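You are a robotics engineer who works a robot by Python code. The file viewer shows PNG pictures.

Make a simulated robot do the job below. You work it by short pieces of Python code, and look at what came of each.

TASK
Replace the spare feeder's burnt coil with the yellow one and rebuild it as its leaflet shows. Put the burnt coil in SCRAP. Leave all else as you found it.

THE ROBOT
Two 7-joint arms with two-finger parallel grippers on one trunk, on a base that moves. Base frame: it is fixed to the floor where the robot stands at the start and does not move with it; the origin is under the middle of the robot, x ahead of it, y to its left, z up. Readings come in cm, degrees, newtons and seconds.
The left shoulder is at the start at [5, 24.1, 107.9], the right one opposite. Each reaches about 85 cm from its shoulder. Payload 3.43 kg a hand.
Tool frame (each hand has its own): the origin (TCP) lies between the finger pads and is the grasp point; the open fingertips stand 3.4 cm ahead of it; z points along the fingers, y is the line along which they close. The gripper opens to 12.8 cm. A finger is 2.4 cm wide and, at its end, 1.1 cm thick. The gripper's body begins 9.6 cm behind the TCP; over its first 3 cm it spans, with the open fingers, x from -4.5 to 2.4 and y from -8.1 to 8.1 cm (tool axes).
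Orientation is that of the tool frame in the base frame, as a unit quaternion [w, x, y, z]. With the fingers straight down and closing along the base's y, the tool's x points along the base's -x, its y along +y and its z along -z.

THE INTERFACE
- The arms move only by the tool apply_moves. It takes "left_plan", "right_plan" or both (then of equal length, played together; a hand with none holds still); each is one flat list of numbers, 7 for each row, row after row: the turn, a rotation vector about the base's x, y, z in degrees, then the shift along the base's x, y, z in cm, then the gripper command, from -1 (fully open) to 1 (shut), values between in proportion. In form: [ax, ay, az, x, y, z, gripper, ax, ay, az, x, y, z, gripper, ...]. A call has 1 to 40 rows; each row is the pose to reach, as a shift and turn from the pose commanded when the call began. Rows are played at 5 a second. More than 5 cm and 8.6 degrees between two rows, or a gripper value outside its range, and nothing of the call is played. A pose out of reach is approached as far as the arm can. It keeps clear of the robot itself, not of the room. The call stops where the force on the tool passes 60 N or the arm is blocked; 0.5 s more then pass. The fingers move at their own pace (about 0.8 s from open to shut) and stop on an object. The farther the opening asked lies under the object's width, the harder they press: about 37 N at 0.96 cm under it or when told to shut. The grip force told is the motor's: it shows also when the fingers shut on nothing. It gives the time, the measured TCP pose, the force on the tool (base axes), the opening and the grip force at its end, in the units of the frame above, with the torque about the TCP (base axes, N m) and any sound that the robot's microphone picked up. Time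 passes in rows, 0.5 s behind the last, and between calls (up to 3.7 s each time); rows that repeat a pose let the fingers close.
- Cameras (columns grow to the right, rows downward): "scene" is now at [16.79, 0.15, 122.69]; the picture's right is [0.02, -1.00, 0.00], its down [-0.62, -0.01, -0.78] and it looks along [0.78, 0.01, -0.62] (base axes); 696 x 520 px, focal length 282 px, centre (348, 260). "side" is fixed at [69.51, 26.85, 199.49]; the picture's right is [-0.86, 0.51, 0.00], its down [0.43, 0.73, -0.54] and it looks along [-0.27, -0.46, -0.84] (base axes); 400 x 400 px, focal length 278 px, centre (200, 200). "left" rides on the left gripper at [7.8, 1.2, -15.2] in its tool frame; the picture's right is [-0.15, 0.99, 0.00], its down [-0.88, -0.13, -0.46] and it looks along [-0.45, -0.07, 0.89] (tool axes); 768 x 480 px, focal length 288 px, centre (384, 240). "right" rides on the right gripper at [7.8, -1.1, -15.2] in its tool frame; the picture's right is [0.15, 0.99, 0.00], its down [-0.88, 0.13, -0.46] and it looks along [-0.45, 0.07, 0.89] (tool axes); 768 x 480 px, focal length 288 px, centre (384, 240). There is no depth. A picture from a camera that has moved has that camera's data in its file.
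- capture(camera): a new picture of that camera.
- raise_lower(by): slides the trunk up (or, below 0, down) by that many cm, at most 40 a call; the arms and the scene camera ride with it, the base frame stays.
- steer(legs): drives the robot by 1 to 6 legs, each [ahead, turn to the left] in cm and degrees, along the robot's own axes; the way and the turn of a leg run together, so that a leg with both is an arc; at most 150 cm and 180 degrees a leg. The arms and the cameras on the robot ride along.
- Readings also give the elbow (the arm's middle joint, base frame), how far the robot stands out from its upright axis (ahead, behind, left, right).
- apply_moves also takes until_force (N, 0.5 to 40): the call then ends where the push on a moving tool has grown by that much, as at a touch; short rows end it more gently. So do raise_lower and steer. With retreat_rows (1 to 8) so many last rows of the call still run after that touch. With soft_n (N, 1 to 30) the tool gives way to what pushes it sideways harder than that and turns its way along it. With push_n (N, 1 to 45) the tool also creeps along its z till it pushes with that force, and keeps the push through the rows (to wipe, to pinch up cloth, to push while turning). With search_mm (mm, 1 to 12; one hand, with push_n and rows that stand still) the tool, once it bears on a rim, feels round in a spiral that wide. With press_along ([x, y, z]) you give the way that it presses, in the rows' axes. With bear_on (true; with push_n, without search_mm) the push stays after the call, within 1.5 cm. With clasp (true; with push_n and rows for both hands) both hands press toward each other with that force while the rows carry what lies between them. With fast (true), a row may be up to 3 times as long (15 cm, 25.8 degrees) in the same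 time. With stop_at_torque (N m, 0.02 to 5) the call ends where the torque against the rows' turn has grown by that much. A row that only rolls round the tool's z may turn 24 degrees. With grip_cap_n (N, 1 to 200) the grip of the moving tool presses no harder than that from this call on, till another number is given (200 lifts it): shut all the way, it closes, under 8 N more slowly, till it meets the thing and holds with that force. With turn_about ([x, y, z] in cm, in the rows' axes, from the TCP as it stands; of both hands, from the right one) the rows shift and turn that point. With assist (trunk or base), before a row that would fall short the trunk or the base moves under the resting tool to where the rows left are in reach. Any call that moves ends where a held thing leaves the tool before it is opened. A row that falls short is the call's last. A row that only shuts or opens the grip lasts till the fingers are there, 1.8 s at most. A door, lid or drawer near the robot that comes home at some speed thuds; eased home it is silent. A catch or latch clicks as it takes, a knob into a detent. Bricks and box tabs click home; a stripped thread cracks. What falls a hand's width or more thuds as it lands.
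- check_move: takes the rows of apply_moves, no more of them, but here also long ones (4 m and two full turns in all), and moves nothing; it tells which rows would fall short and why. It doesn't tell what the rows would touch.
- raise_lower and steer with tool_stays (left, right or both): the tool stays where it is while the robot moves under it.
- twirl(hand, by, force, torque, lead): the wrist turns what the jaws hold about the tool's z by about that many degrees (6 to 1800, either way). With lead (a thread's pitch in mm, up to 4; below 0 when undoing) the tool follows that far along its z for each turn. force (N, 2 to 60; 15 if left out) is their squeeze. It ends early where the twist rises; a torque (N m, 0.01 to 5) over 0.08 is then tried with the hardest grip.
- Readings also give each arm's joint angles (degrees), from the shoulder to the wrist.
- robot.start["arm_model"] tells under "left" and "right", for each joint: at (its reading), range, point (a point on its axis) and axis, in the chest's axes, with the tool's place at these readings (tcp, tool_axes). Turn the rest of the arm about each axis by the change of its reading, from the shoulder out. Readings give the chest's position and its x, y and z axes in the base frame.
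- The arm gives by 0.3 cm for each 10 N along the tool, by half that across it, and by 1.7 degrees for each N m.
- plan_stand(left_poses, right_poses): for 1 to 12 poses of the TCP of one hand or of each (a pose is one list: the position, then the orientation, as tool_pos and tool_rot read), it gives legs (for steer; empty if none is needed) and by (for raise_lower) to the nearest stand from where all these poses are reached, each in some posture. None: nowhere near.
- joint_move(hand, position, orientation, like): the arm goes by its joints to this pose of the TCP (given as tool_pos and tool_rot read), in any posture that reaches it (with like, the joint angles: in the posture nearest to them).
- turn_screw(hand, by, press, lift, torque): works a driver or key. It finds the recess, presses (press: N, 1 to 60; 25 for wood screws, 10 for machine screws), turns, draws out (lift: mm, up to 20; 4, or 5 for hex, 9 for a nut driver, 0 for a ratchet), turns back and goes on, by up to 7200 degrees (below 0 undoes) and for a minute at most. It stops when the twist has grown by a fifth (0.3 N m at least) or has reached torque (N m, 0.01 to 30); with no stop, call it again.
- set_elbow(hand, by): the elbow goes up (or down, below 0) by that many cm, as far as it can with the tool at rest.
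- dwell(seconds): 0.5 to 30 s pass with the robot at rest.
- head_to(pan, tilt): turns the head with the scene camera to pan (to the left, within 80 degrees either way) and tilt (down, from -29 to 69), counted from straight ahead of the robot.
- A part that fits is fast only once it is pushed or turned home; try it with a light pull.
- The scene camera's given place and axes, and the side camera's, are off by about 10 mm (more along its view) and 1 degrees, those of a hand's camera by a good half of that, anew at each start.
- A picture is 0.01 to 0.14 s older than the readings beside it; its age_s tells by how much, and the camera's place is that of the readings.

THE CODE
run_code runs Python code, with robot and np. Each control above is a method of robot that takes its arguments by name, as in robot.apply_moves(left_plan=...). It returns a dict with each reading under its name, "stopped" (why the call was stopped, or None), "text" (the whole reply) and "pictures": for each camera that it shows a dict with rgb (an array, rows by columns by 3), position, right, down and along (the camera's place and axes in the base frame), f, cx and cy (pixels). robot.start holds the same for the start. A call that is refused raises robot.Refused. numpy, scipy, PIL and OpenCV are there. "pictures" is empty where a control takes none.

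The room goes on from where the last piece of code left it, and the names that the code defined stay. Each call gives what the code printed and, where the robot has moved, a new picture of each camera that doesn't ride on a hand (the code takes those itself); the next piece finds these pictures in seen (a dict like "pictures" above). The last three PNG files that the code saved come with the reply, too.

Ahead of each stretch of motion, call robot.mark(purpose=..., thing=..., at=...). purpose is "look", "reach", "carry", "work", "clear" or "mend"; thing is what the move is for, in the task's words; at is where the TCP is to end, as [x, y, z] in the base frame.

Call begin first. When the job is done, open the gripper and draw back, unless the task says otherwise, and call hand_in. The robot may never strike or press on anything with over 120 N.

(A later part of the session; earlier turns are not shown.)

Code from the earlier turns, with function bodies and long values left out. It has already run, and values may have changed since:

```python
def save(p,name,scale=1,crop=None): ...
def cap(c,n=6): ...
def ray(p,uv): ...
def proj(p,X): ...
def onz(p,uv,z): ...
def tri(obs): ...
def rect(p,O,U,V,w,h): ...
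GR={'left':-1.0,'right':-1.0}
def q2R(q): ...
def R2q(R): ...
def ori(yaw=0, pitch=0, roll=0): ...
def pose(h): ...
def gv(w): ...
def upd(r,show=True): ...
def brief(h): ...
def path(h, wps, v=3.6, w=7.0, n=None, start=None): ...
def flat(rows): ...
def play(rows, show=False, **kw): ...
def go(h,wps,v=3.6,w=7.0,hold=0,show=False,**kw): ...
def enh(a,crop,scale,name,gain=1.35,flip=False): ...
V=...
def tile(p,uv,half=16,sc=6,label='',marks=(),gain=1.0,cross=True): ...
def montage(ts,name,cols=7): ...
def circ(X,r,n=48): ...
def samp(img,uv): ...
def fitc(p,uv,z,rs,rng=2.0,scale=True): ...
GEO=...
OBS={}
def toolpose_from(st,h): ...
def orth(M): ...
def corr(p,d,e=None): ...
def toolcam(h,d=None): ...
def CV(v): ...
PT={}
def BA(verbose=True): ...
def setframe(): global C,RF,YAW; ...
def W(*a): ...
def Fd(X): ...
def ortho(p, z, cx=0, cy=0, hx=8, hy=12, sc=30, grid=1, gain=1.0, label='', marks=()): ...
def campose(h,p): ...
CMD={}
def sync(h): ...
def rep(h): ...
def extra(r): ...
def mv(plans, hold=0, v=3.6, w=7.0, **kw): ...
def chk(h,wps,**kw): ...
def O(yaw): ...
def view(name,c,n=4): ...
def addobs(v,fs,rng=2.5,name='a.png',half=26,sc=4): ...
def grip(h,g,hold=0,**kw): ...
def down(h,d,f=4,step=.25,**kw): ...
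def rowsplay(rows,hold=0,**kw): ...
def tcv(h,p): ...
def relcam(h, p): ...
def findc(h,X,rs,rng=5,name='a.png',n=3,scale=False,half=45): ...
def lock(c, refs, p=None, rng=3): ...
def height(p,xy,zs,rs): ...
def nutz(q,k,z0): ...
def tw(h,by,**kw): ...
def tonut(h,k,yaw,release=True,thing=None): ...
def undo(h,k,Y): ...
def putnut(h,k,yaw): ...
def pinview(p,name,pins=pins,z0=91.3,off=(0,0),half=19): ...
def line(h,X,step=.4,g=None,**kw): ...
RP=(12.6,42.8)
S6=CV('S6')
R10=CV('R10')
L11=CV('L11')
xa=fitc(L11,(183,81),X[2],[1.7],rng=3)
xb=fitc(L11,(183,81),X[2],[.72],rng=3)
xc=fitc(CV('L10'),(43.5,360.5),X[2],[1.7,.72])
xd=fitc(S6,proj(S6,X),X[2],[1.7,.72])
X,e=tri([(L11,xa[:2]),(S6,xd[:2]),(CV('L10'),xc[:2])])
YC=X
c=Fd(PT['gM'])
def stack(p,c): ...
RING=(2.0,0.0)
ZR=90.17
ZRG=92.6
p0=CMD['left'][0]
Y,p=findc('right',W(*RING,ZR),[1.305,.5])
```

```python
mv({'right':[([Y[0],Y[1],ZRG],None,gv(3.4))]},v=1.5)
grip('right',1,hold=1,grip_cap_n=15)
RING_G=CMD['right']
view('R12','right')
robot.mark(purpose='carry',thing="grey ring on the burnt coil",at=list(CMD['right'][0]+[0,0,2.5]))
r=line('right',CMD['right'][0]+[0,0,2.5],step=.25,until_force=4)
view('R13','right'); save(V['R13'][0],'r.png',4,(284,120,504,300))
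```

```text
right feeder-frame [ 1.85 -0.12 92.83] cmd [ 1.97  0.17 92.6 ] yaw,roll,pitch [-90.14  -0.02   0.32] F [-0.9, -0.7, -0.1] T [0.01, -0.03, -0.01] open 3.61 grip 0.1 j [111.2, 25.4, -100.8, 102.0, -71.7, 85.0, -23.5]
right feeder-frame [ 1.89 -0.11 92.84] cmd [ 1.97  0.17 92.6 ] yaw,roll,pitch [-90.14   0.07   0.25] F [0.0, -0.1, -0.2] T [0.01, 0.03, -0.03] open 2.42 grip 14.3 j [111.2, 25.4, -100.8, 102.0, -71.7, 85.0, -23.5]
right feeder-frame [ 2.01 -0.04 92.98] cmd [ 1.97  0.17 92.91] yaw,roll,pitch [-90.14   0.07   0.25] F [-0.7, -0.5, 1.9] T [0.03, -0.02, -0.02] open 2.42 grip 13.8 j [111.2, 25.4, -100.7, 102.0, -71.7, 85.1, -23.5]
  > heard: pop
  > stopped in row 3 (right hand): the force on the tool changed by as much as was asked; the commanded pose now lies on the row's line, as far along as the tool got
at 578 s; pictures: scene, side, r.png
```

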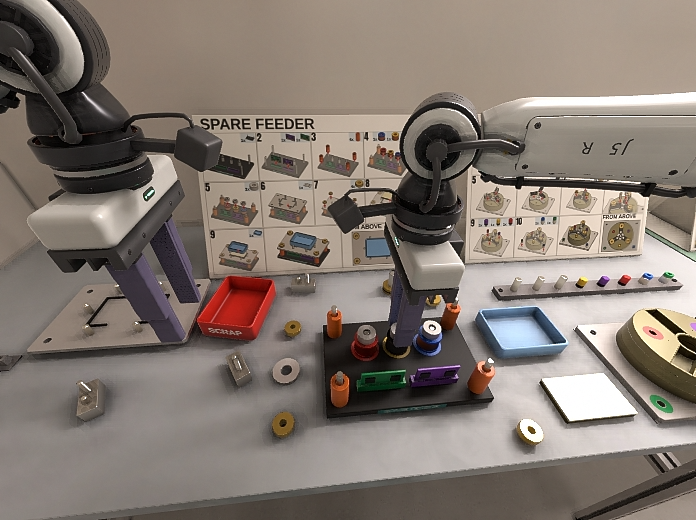

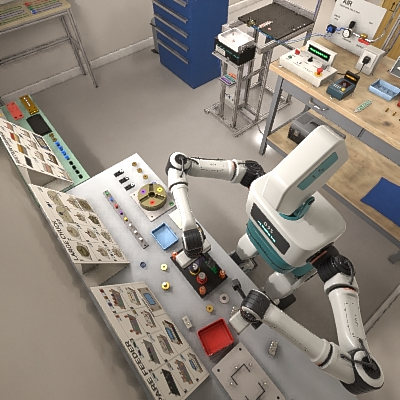

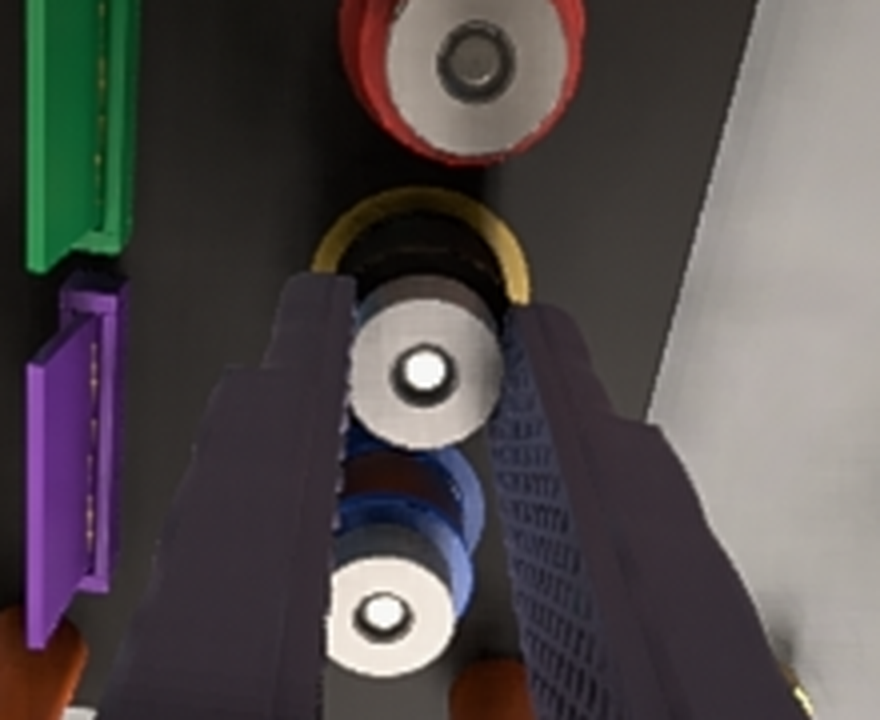

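```python
r=line('right',CMD['right'][0]+[0,0,2.4],step=.3,until_force=9,hold=1)
view('R14','right'); save(V['R14'][0],'r.png',4,(284,120,504,300))
view('S7','scene'); save(V['S7'][0],'s.png',6,(300,270,530,430))
```

```text
right feeder-frame [ 1.92  0.01 95.2 ] cmd [ 1.97  0.17 95.31] yaw,roll,pitch [-90.14   0.15   0.17] F [0.3, 0.6, -0.3] T [-0.01, -0.01, 0.01] open 2.42 grip 14.6 j [113.1, 25.3, -98.9, 100.6, -69.5, 87.6, -24.2]
at 581 s; pictures: scene, side, r.png, s.png
```

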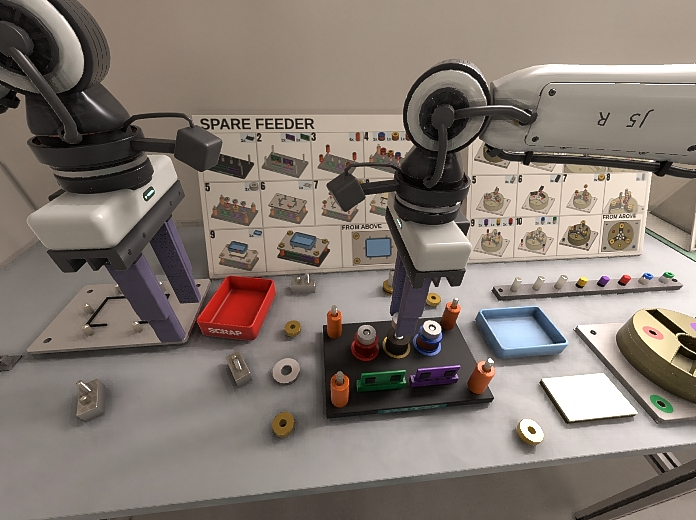

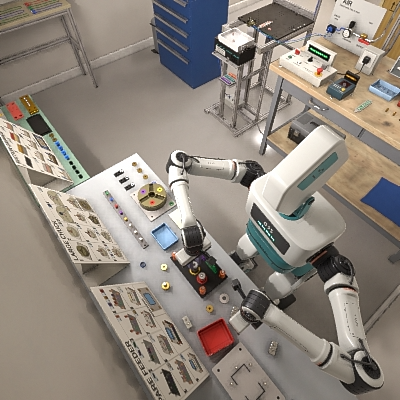

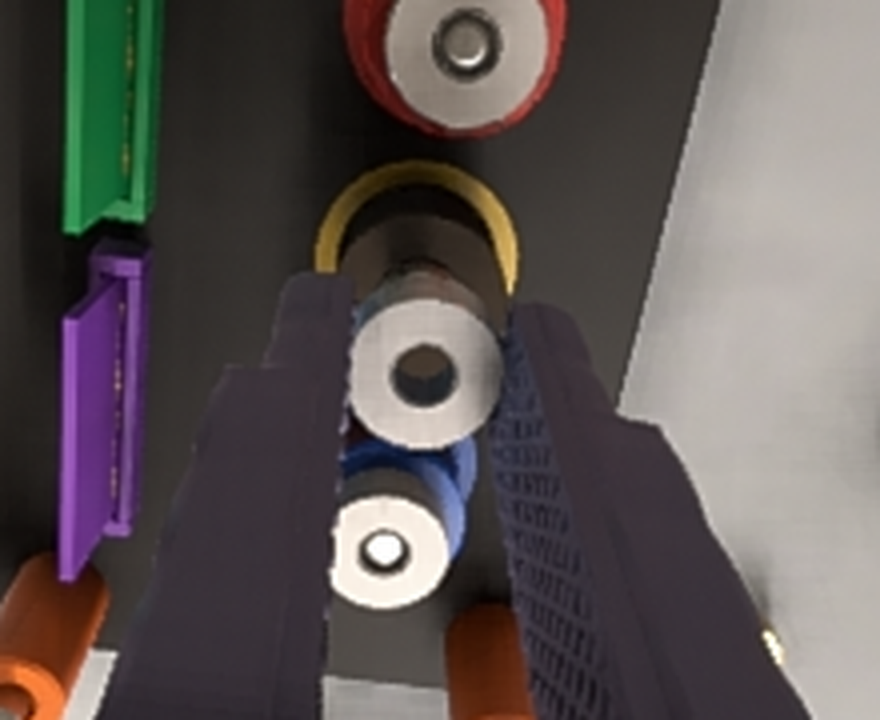

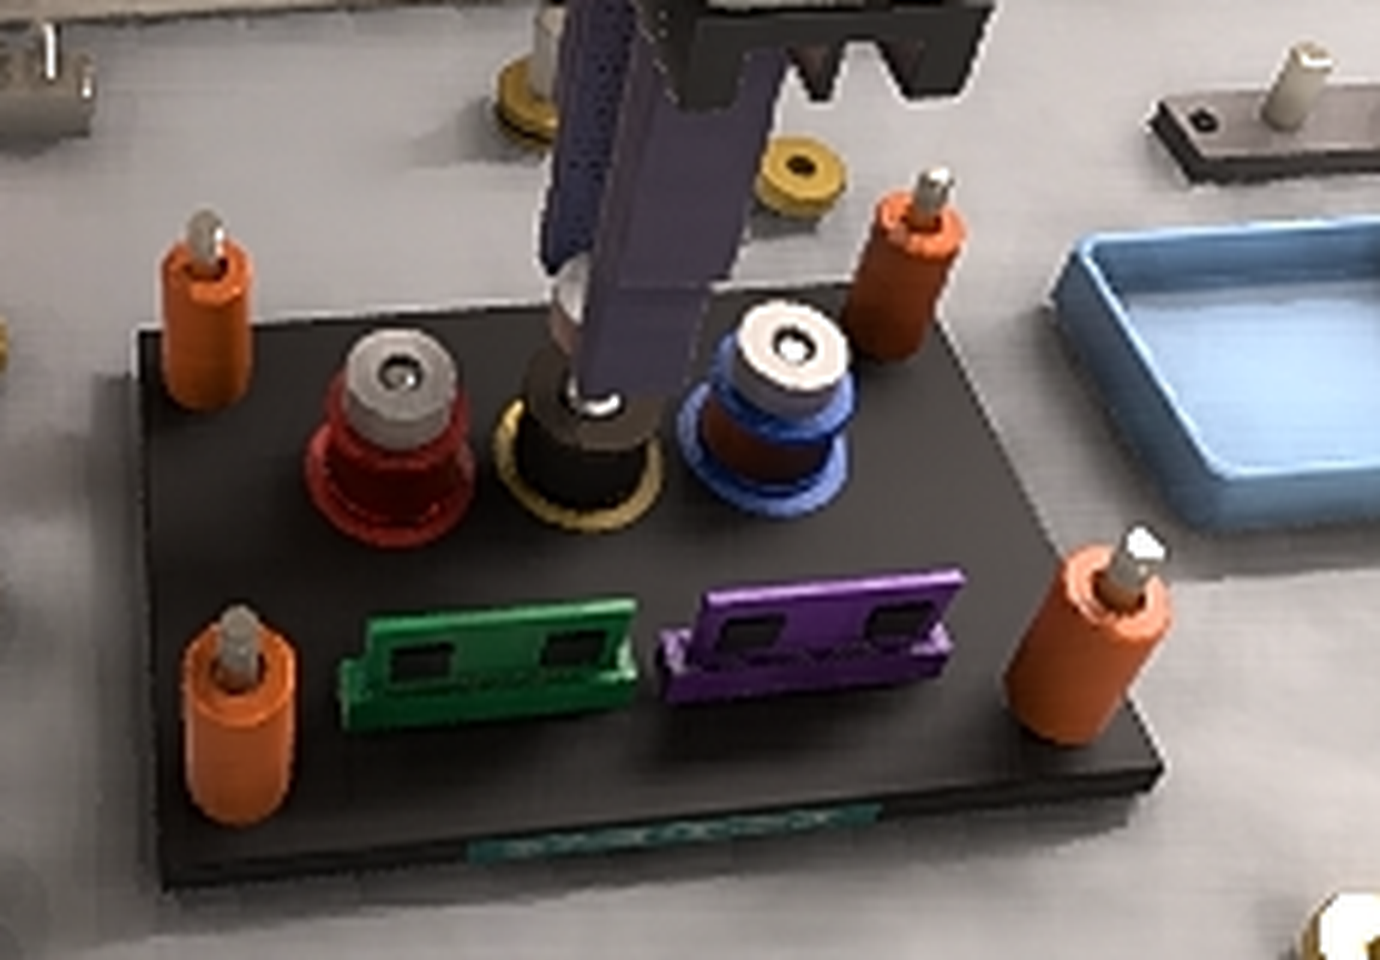

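```python
ZC=88.92
robot.mark(purpose='carry',thing="grey ring on the burnt coil",at=list(W(2,-25,99)))
p0=CMD['right'][0]
rr=path('right',[(W(2,-1.5,97.8),None,None),(W(2,-25,99),O(-30),None)],start=CMD['right'])
rl=path('left',[(W(2,8,98.5),None,gv(4.5)),(W(*RING,96.5),O(90),None),(W(*RING,94.6),None,None)],start=CMD['left'])
rl=[[0,0,0,0,0,0,GR['left']]]*2+rl
robot.mark(purpose='reach',thing="burnt coil",at=list(W(*RING,90.2)))
rowsplay({'right':rr,'left':rl},hold=2)
view('L12','left'); p=relcam('left',V['L12'][0]); save(p,'l.png',2)
Y,p=findc('left',W(*RING,ZC),[1.7,.72],rng=4)
montage([ortho(CV('R11'),z,cx=0,cy=0,hx=6,hy=8,sc=40,gain=1.5) for z in (89.5,87.2)]+[ortho(relcam('left',V['L12'][0]),z,cx=0,cy=0,hx=6,hy=8,sc=40,gain=1.5) for z in (89.5,87.2)],'b.png',2)
```

```text
right feeder-frame [  2.14 -25.19  98.9 ] cmd [  2. -25.  99.] yaw,roll,pitch [-30.3   -0.22   0.05] F [-0.8, 0.7, -0.4] T [-0.02, 0.03, 0.0] open 2.42 grip 14.0 j [111.7, 57.8, -93.5, 96.1, -77.0, 103.6, -117.8]
left feeder-frame [ 1.96 -0.08 94.58] cmd [ 2.   0.  94.6] yaw,roll,pitch [90.11 -0.01  0.16] F [0.3, 0.1, -0.1] T [0.02, 0.01, 0.0] open 4.53 grip 0.1 j [107.8, -1.3, -93.8, 78.1, -71.7, 89.9, -3.6]
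found [ 1.99  0.   88.92] off [-0.01  0.    0.  ] scale 1.0
at 584 s; pictures: scene, side, l.png, a.png, b.png
```

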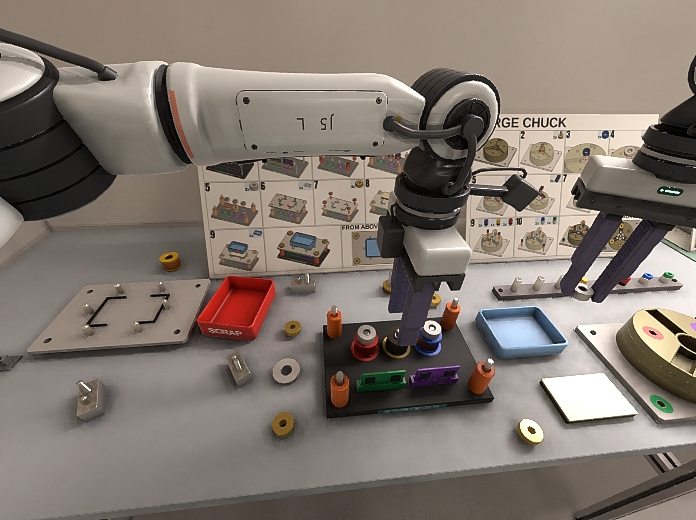

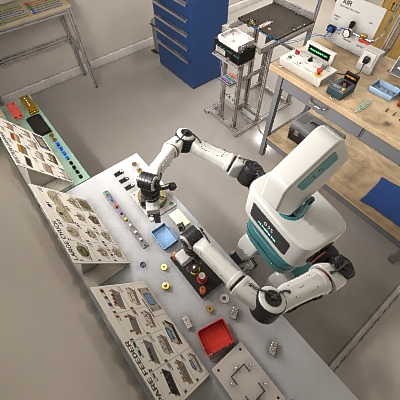

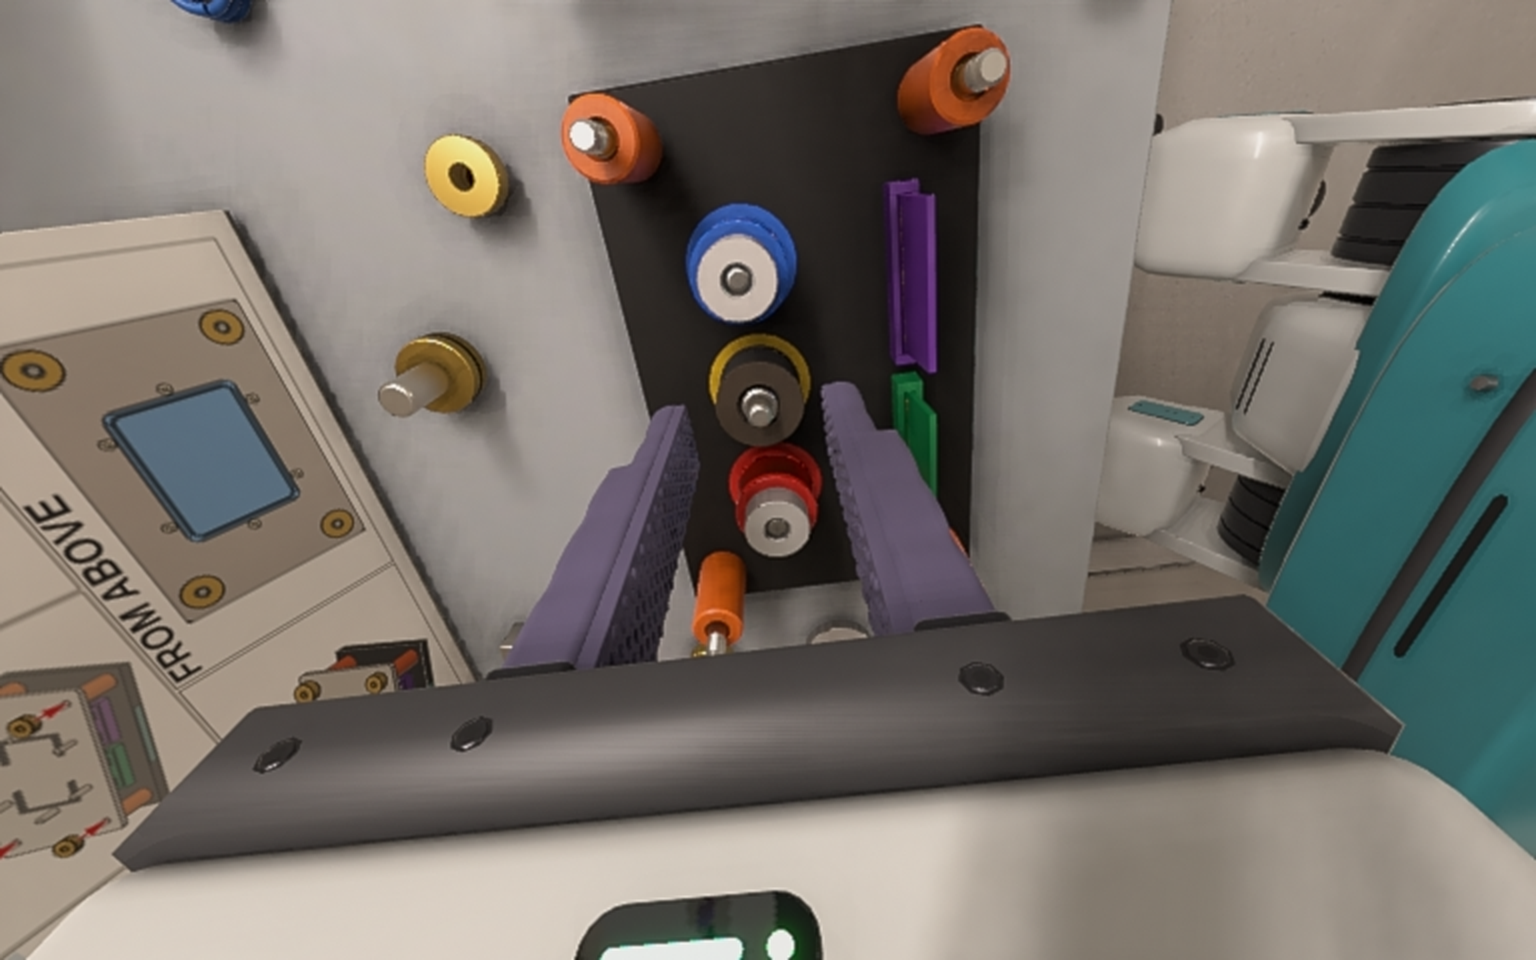

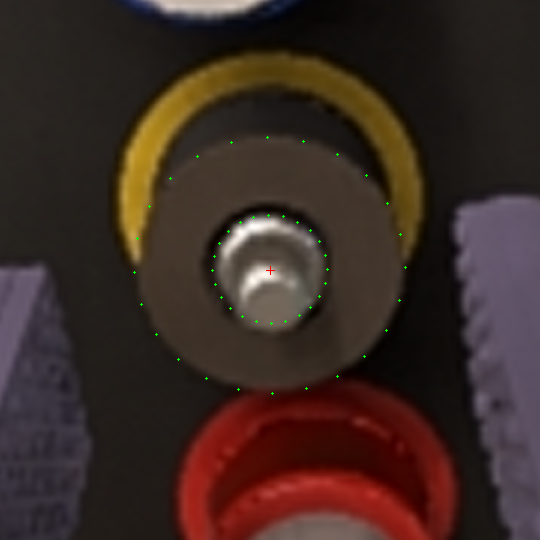

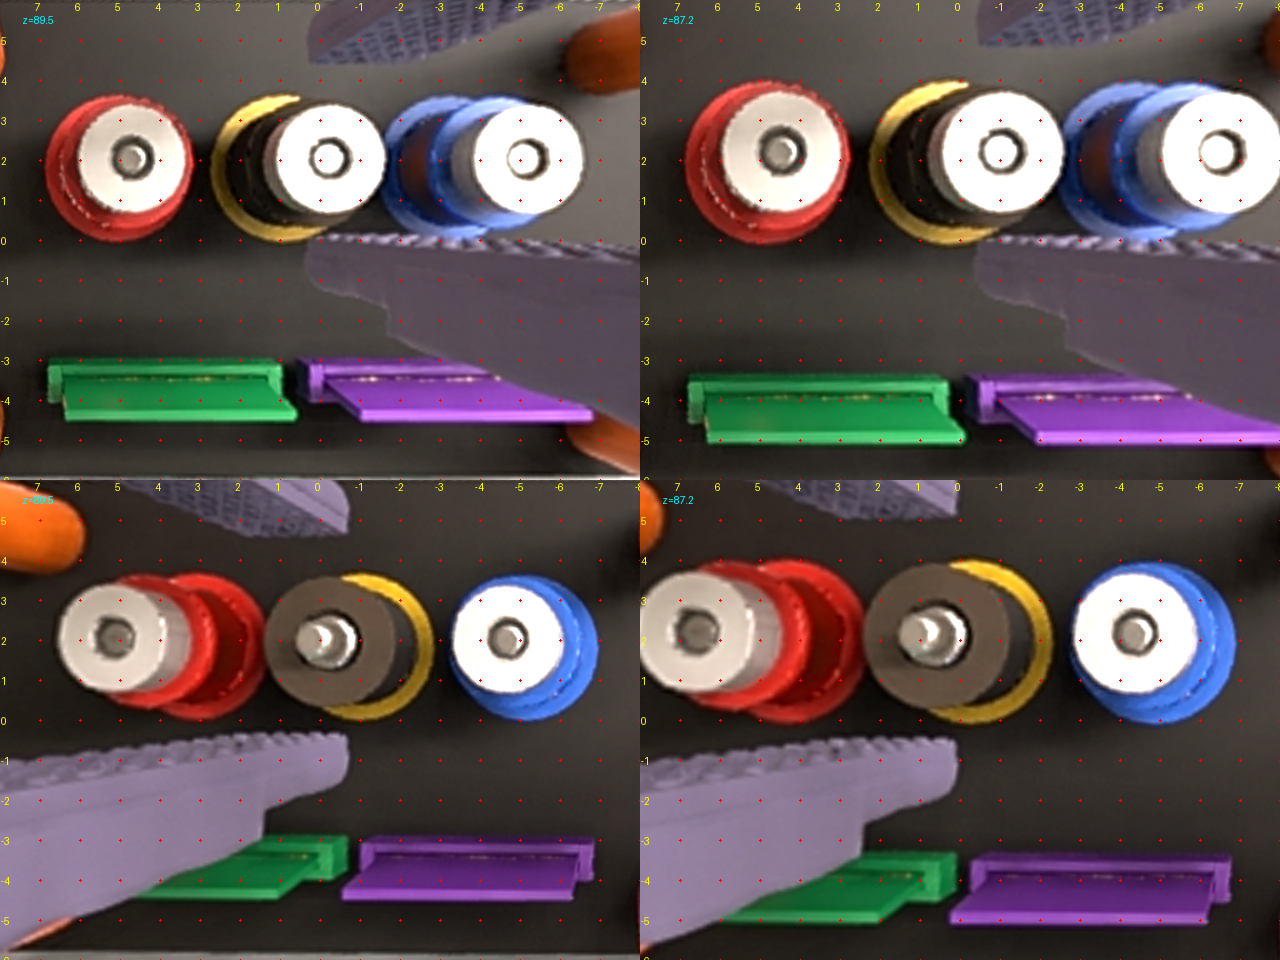

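```python
mv({'left':[(W(*RING,90.2),None,None)]},v=1.5,hold=1)
grip('left',1,hold=1,grip_cap_n=20)
COIL_G=CMD['left']; view('L13','left')
robot.mark(purpose='carry',thing="burnt coil",at=list(W(12,24.8,89.3)))
r=line('left',CMD['left'][0]+[0,0,5],step=.5,until_force=12)
view('L14','left')
montage([tile(V[v][0],(384,215),half=70,sc=5,cross=False) for v in('L13','L14')],'a.png',2)
```

```text
left feeder-frame [ 1.89 -0.06 90.11] cmd [ 2.   0.  90.2] yaw,roll,pitch [90.11 -0.01  0.16] F [0.0, 0.6, -0.9] T [0.02, 0.02, -0.01] open 4.53 grip 0.0 j [103.9, -1.1, -96.9, 80.3, -75.1, 85.8, -2.3]
left feeder-frame [ 2.03 -0.06 90.24] cmd [ 2.   0.  90.2] yaw,roll,pitch [90.11 -0.01  0.16] F [-0.5, -1.8, 0.6] T [-0.01, -0.02, 0.0] open 3.18 grip 19.6 j [104.0, -1.1, -96.8, 80.2, -75.0, 85.8, -2.4]
left feeder-frame [ 2.05 -0.02 95.26] cmd [ 2.   0.  95.2] yaw,roll,pitch [89.95 -0.01  0.16] F [0.0, 1.5, -0.3] T [0.04, -0.01, -0.01] open 3.18 grip 18.5 j [108.2, -1.3, -93.0, 77.5, -71.5, 90.9, -3.9]
at 589 s; pictures: scene, side, a.png
```

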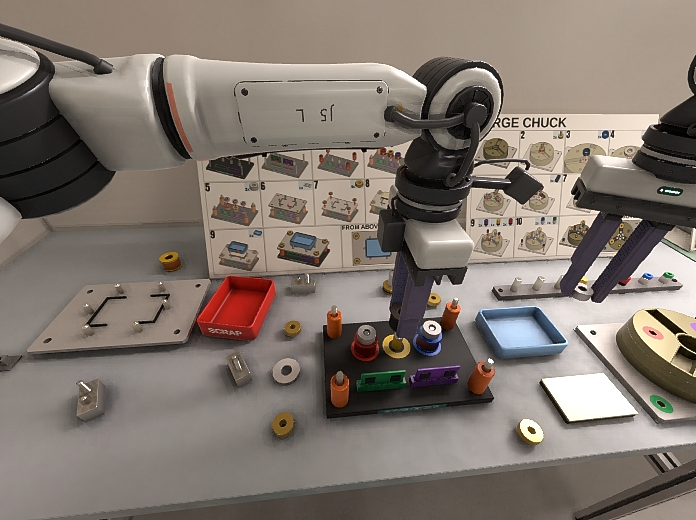

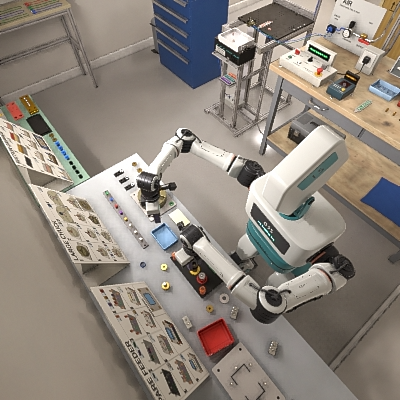

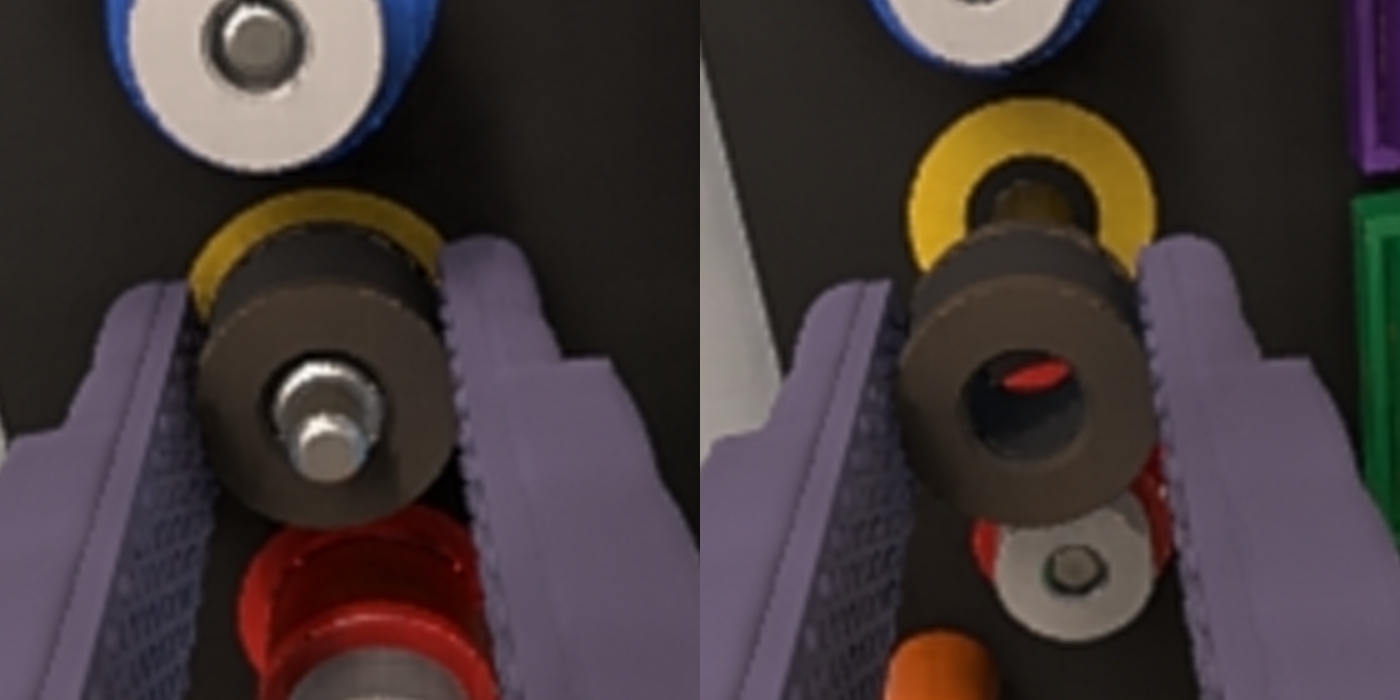

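```python
SC=(12.1,24.8)
mv({'left':[(W(2.2,1.5,97.6),None,None),(W(6,13,98),None,None),(W(*SC,94.5),O(78),None),(W(*SC,89.9),None,None)]})
r=down('left',1.4,f=3,step=.2)
view('L15','left'); save(V['L15'][0],'l.png',1.5)
view('S8','scene'); save(V['S8'][0],'s.png',6,(300,270,530,430))
view('R15','right'); save(V['R15'][0],'r.png',2)
```

```text
left feeder-frame [12.22 24.78 89.9 ] cmd [12.1 24.8 89.9] yaw,roll,pitch [77.95 -0.07  0.25] F [0.9, -0.6, -1.1] T [-0.06, 0.0, 0.02] open 3.18 grip 19.1 j [101.8, 38.2, -97.4, 93.6, -80.9, 89.6, -39.7]
left feeder-frame [12.07 24.77 89.15] cmd [12.1  24.8  89.21] yaw,roll,pitch [77.95 -0.07  0.25] F [-0.5, 0.2, -0.2] T [0.01, -0.02, 0.02] open 3.18 grip 19.1 j [101.1, 38.2, -97.6, 93.9, -81.5, 88.9, -39.3]
  > stopped in row 6 (left hand): the force on the tool changed by as much as was asked; the commanded pose now lies on the row's line, as far along as the tool got
at 593 s; pictures: scene, side, l.png, s.png, r.png
```

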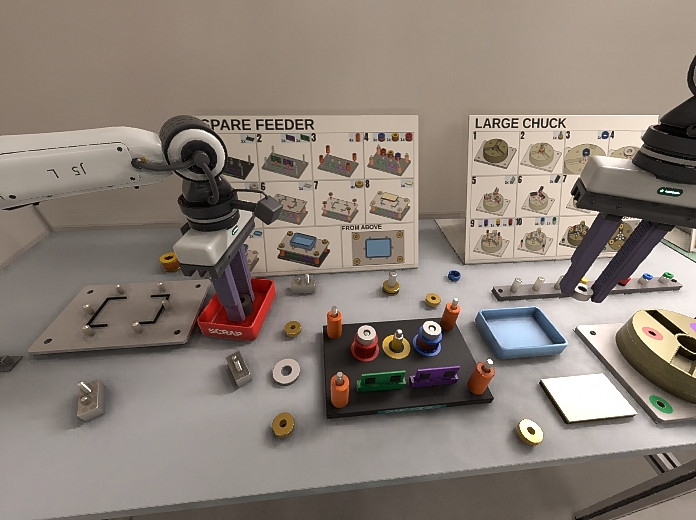

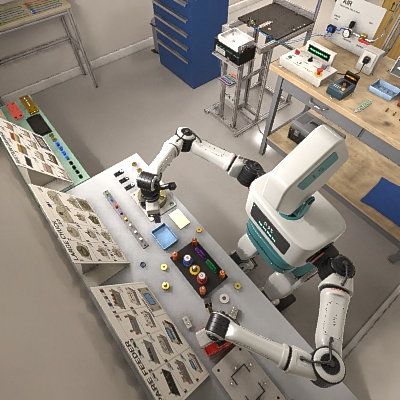

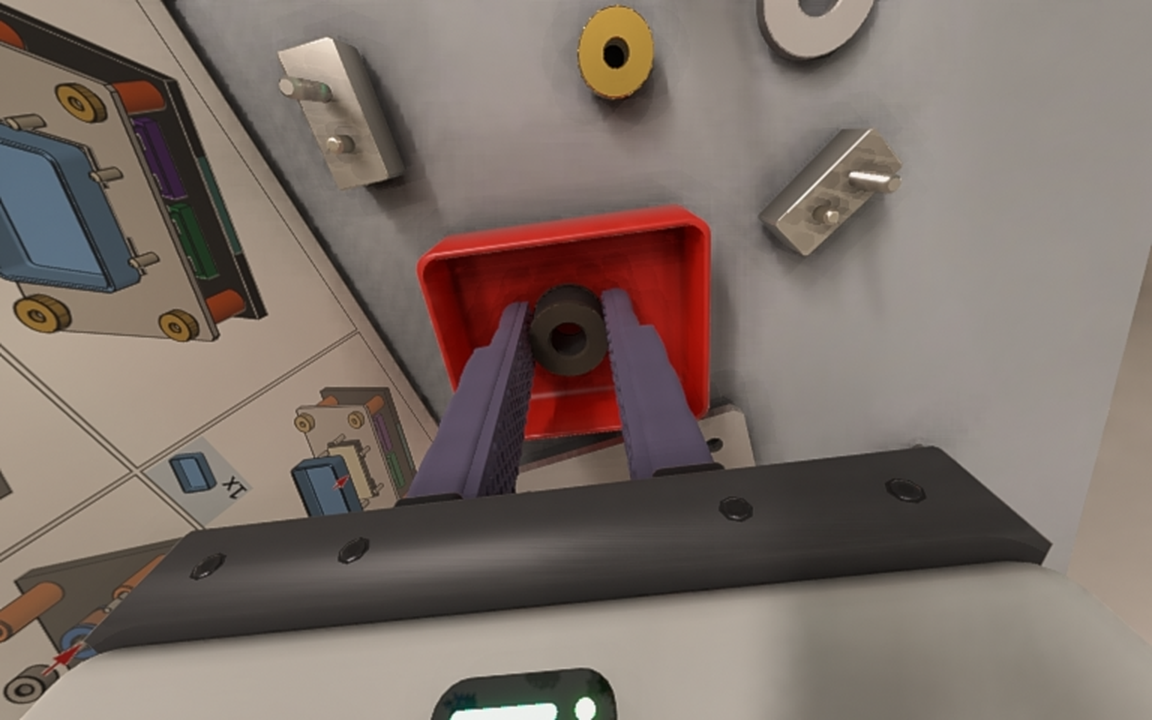

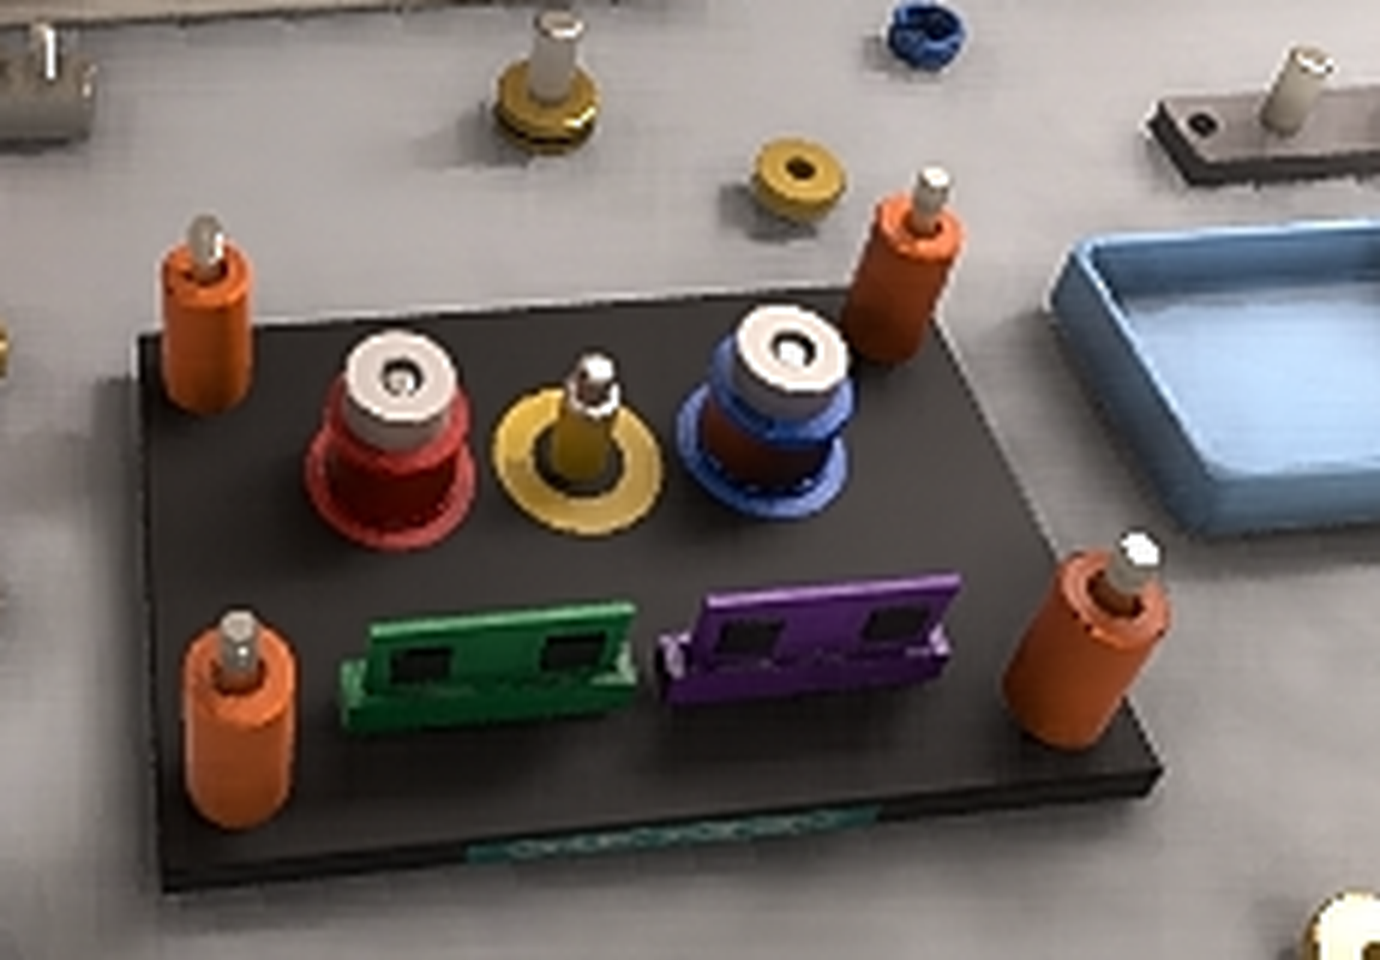

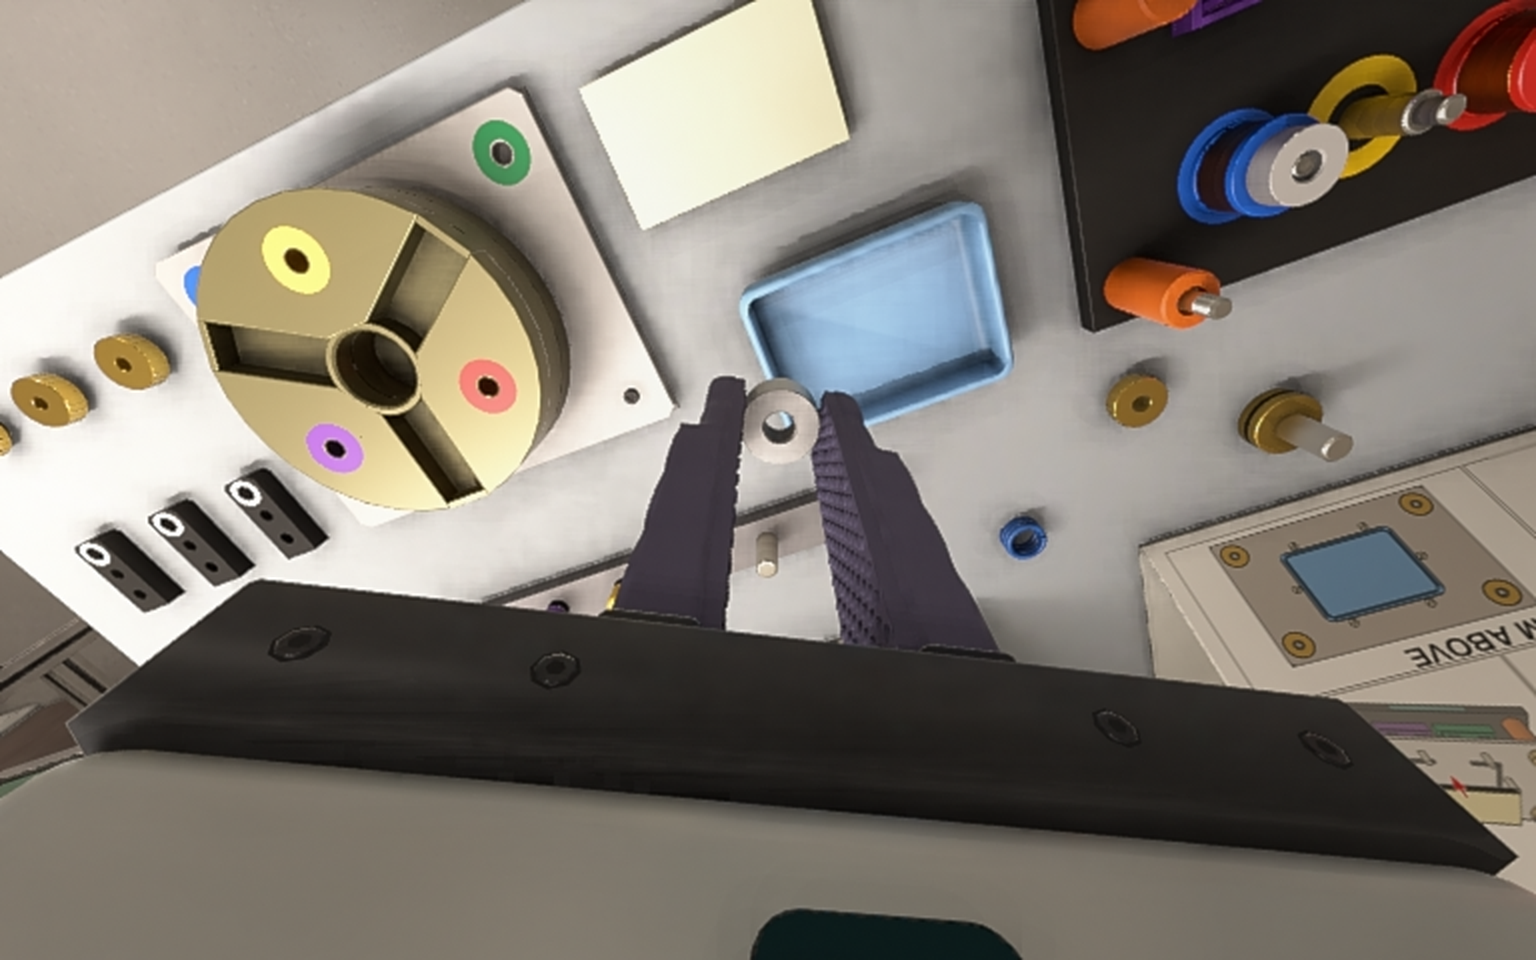

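```python
yc=Fd(YC)[:2]
wps=[(CMD['left'][0]+[0,0,4],None,None),(W(15,35,95),O(66),None),(W(yc[0]-1,yc[1],94.5),O(60),None),(W(*yc,92.6),None,None)]
print(robot.check_move(left_plan=flat(path('left',wps+[(W(*yc,88.9),None,None)],start=CMD['left'])))['text'])
robot.mark(purpose='clear',thing="burnt coil",at=list(CMD['left'][0]+[0,0,5]))
grip('left',gv(4.5),hold=1)
robot.mark(purpose='reach',thing="yellow coil",at=list(W(*yc,88.9)))
mv({'left':wps},hold=2)
Y,p=findc('left',W(*yc,87.6),[1.68,.72],rng=6,scale=True); save(p,'l.png',1.5)
```

```text
every row is in reach
left feeder-frame [12.07 24.77 89.15] cmd [12.1  24.8  89.21] yaw,roll,pitch [77.95 -0.07  0.25] F [0.1, 1.1, -0.1] T [0.0, -0.02, -0.03] open 4.51 grip 0.2 j [101.1, 38.1, -97.6, 93.9, -81.5, 88.9, -39.3]
left feeder-frame [25.81 41.49 92.45] cmd [25.67 41.29 92.6 ] yaw,roll,pitch [59.98  0.1   0.06] F [1.1, -0.2, -1.2] T [0.0, -0.01, 0.0] open 4.51 grip 0.1 j [100.7, 36.6, -96.4, 49.0, -83.6, 95.6, -100.2]
found [25.72 41.08 87.6 ] off [ 0.05 -0.21  0.  ] scale 1.007
at 597 s; pictures: scene, side, a.png, l.png
```

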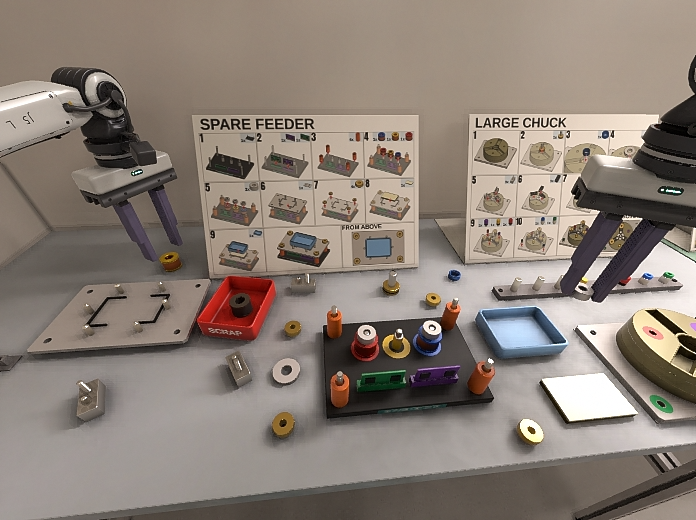

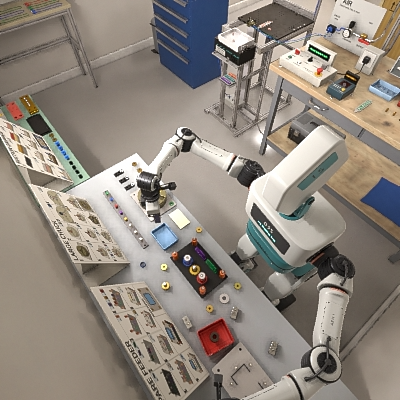

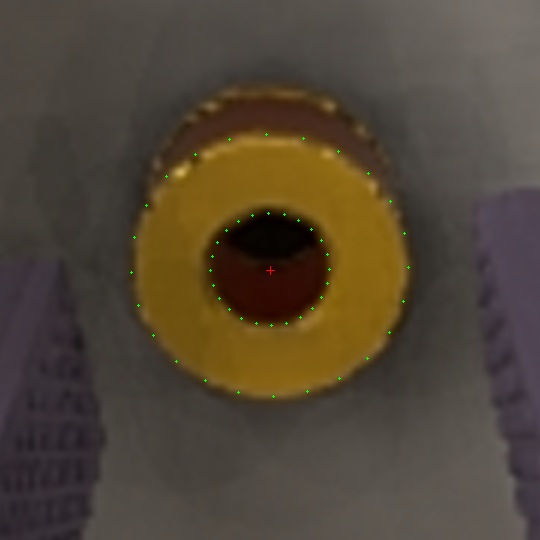

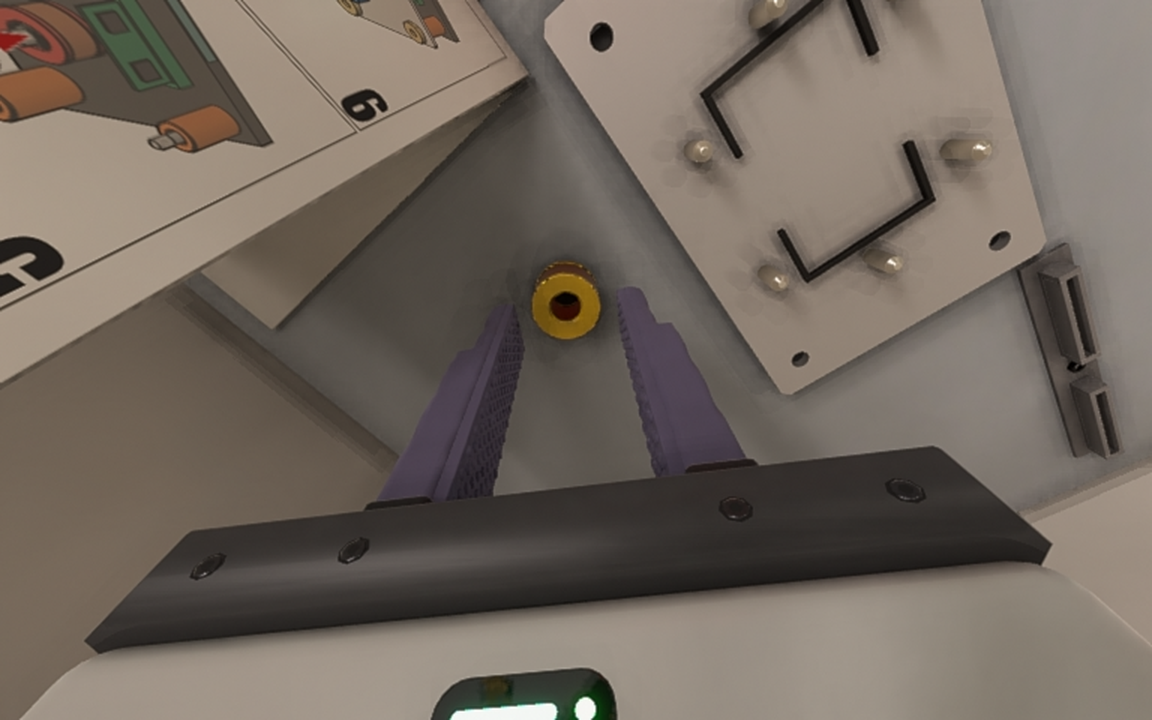

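```python
mv({'left':[([Y[0],Y[1],88.9],None,None)]},v=1.5,hold=1)
grip('left',1,hold=1,grip_cap_n=20)
view('L16','left')
def intool(h,p,zt,rs,uv0=None,rng=4,scale=False):
    # centre of a held round part, in tool axes; its top face at tool z = zt
    q=tcv(h,p); uv=proj(q,[0,0,zt]) if uv0 is None else uv0
    x=fitc(q,uv,zt,rs,rng=rng,scale=scale); X=onz(q,x[:2],zt)
    return X,x,tile(q,x[:2],half=45,sc=6,marks=[proj(q,circ(X,r*x[2],24)) for r in rs],gain=1.5)
ts=[]
for v in('L13','L14','L15','L16'):
    X,x,t=intool('left',V[v][0],1.28,[1.68,.73],scale=True); print(v,X,x); ts.append(t)
montage(ts,'a.png',2)
```

```text
left feeder-frame [25.83 41.06 88.87] cmd [25.72 41.08 88.9 ] yaw,roll,pitch [59.98  0.03  0.16] F [-0.3, 0.2, 1.6] T [0.02, -0.01, 0.01] open 4.51 grip 0.0 j [97.1, 37.3, -96.7, 51.0, -84.3, 91.7, -99.0]
left feeder-frame [25.85 41.04 88.89] cmd [25.72 41.08 88.9 ] yaw,roll,pitch [59.98 -0.06  0.1 ] F [-0.7, -0.2, 0.4] T [-0.04, 0.0, 0.03] open 3.32 grip 18.1 j [97.1, 37.3, -96.6, 51.0, -84.3, 91.7, -98.9]
L13 [-0.01  0.02  1.28] [379.62 228.07   0.96]
L14 [0.11 0.01 1.28] [379.15 226.34   1.03]
L15 [0.11 0.01 1.28] [379.09 226.42   1.01]
L16 [-0.05  0.02  1.28] [379.71 228.68   1.  ]
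at 600 s; pictures: scene, side, a.png
```

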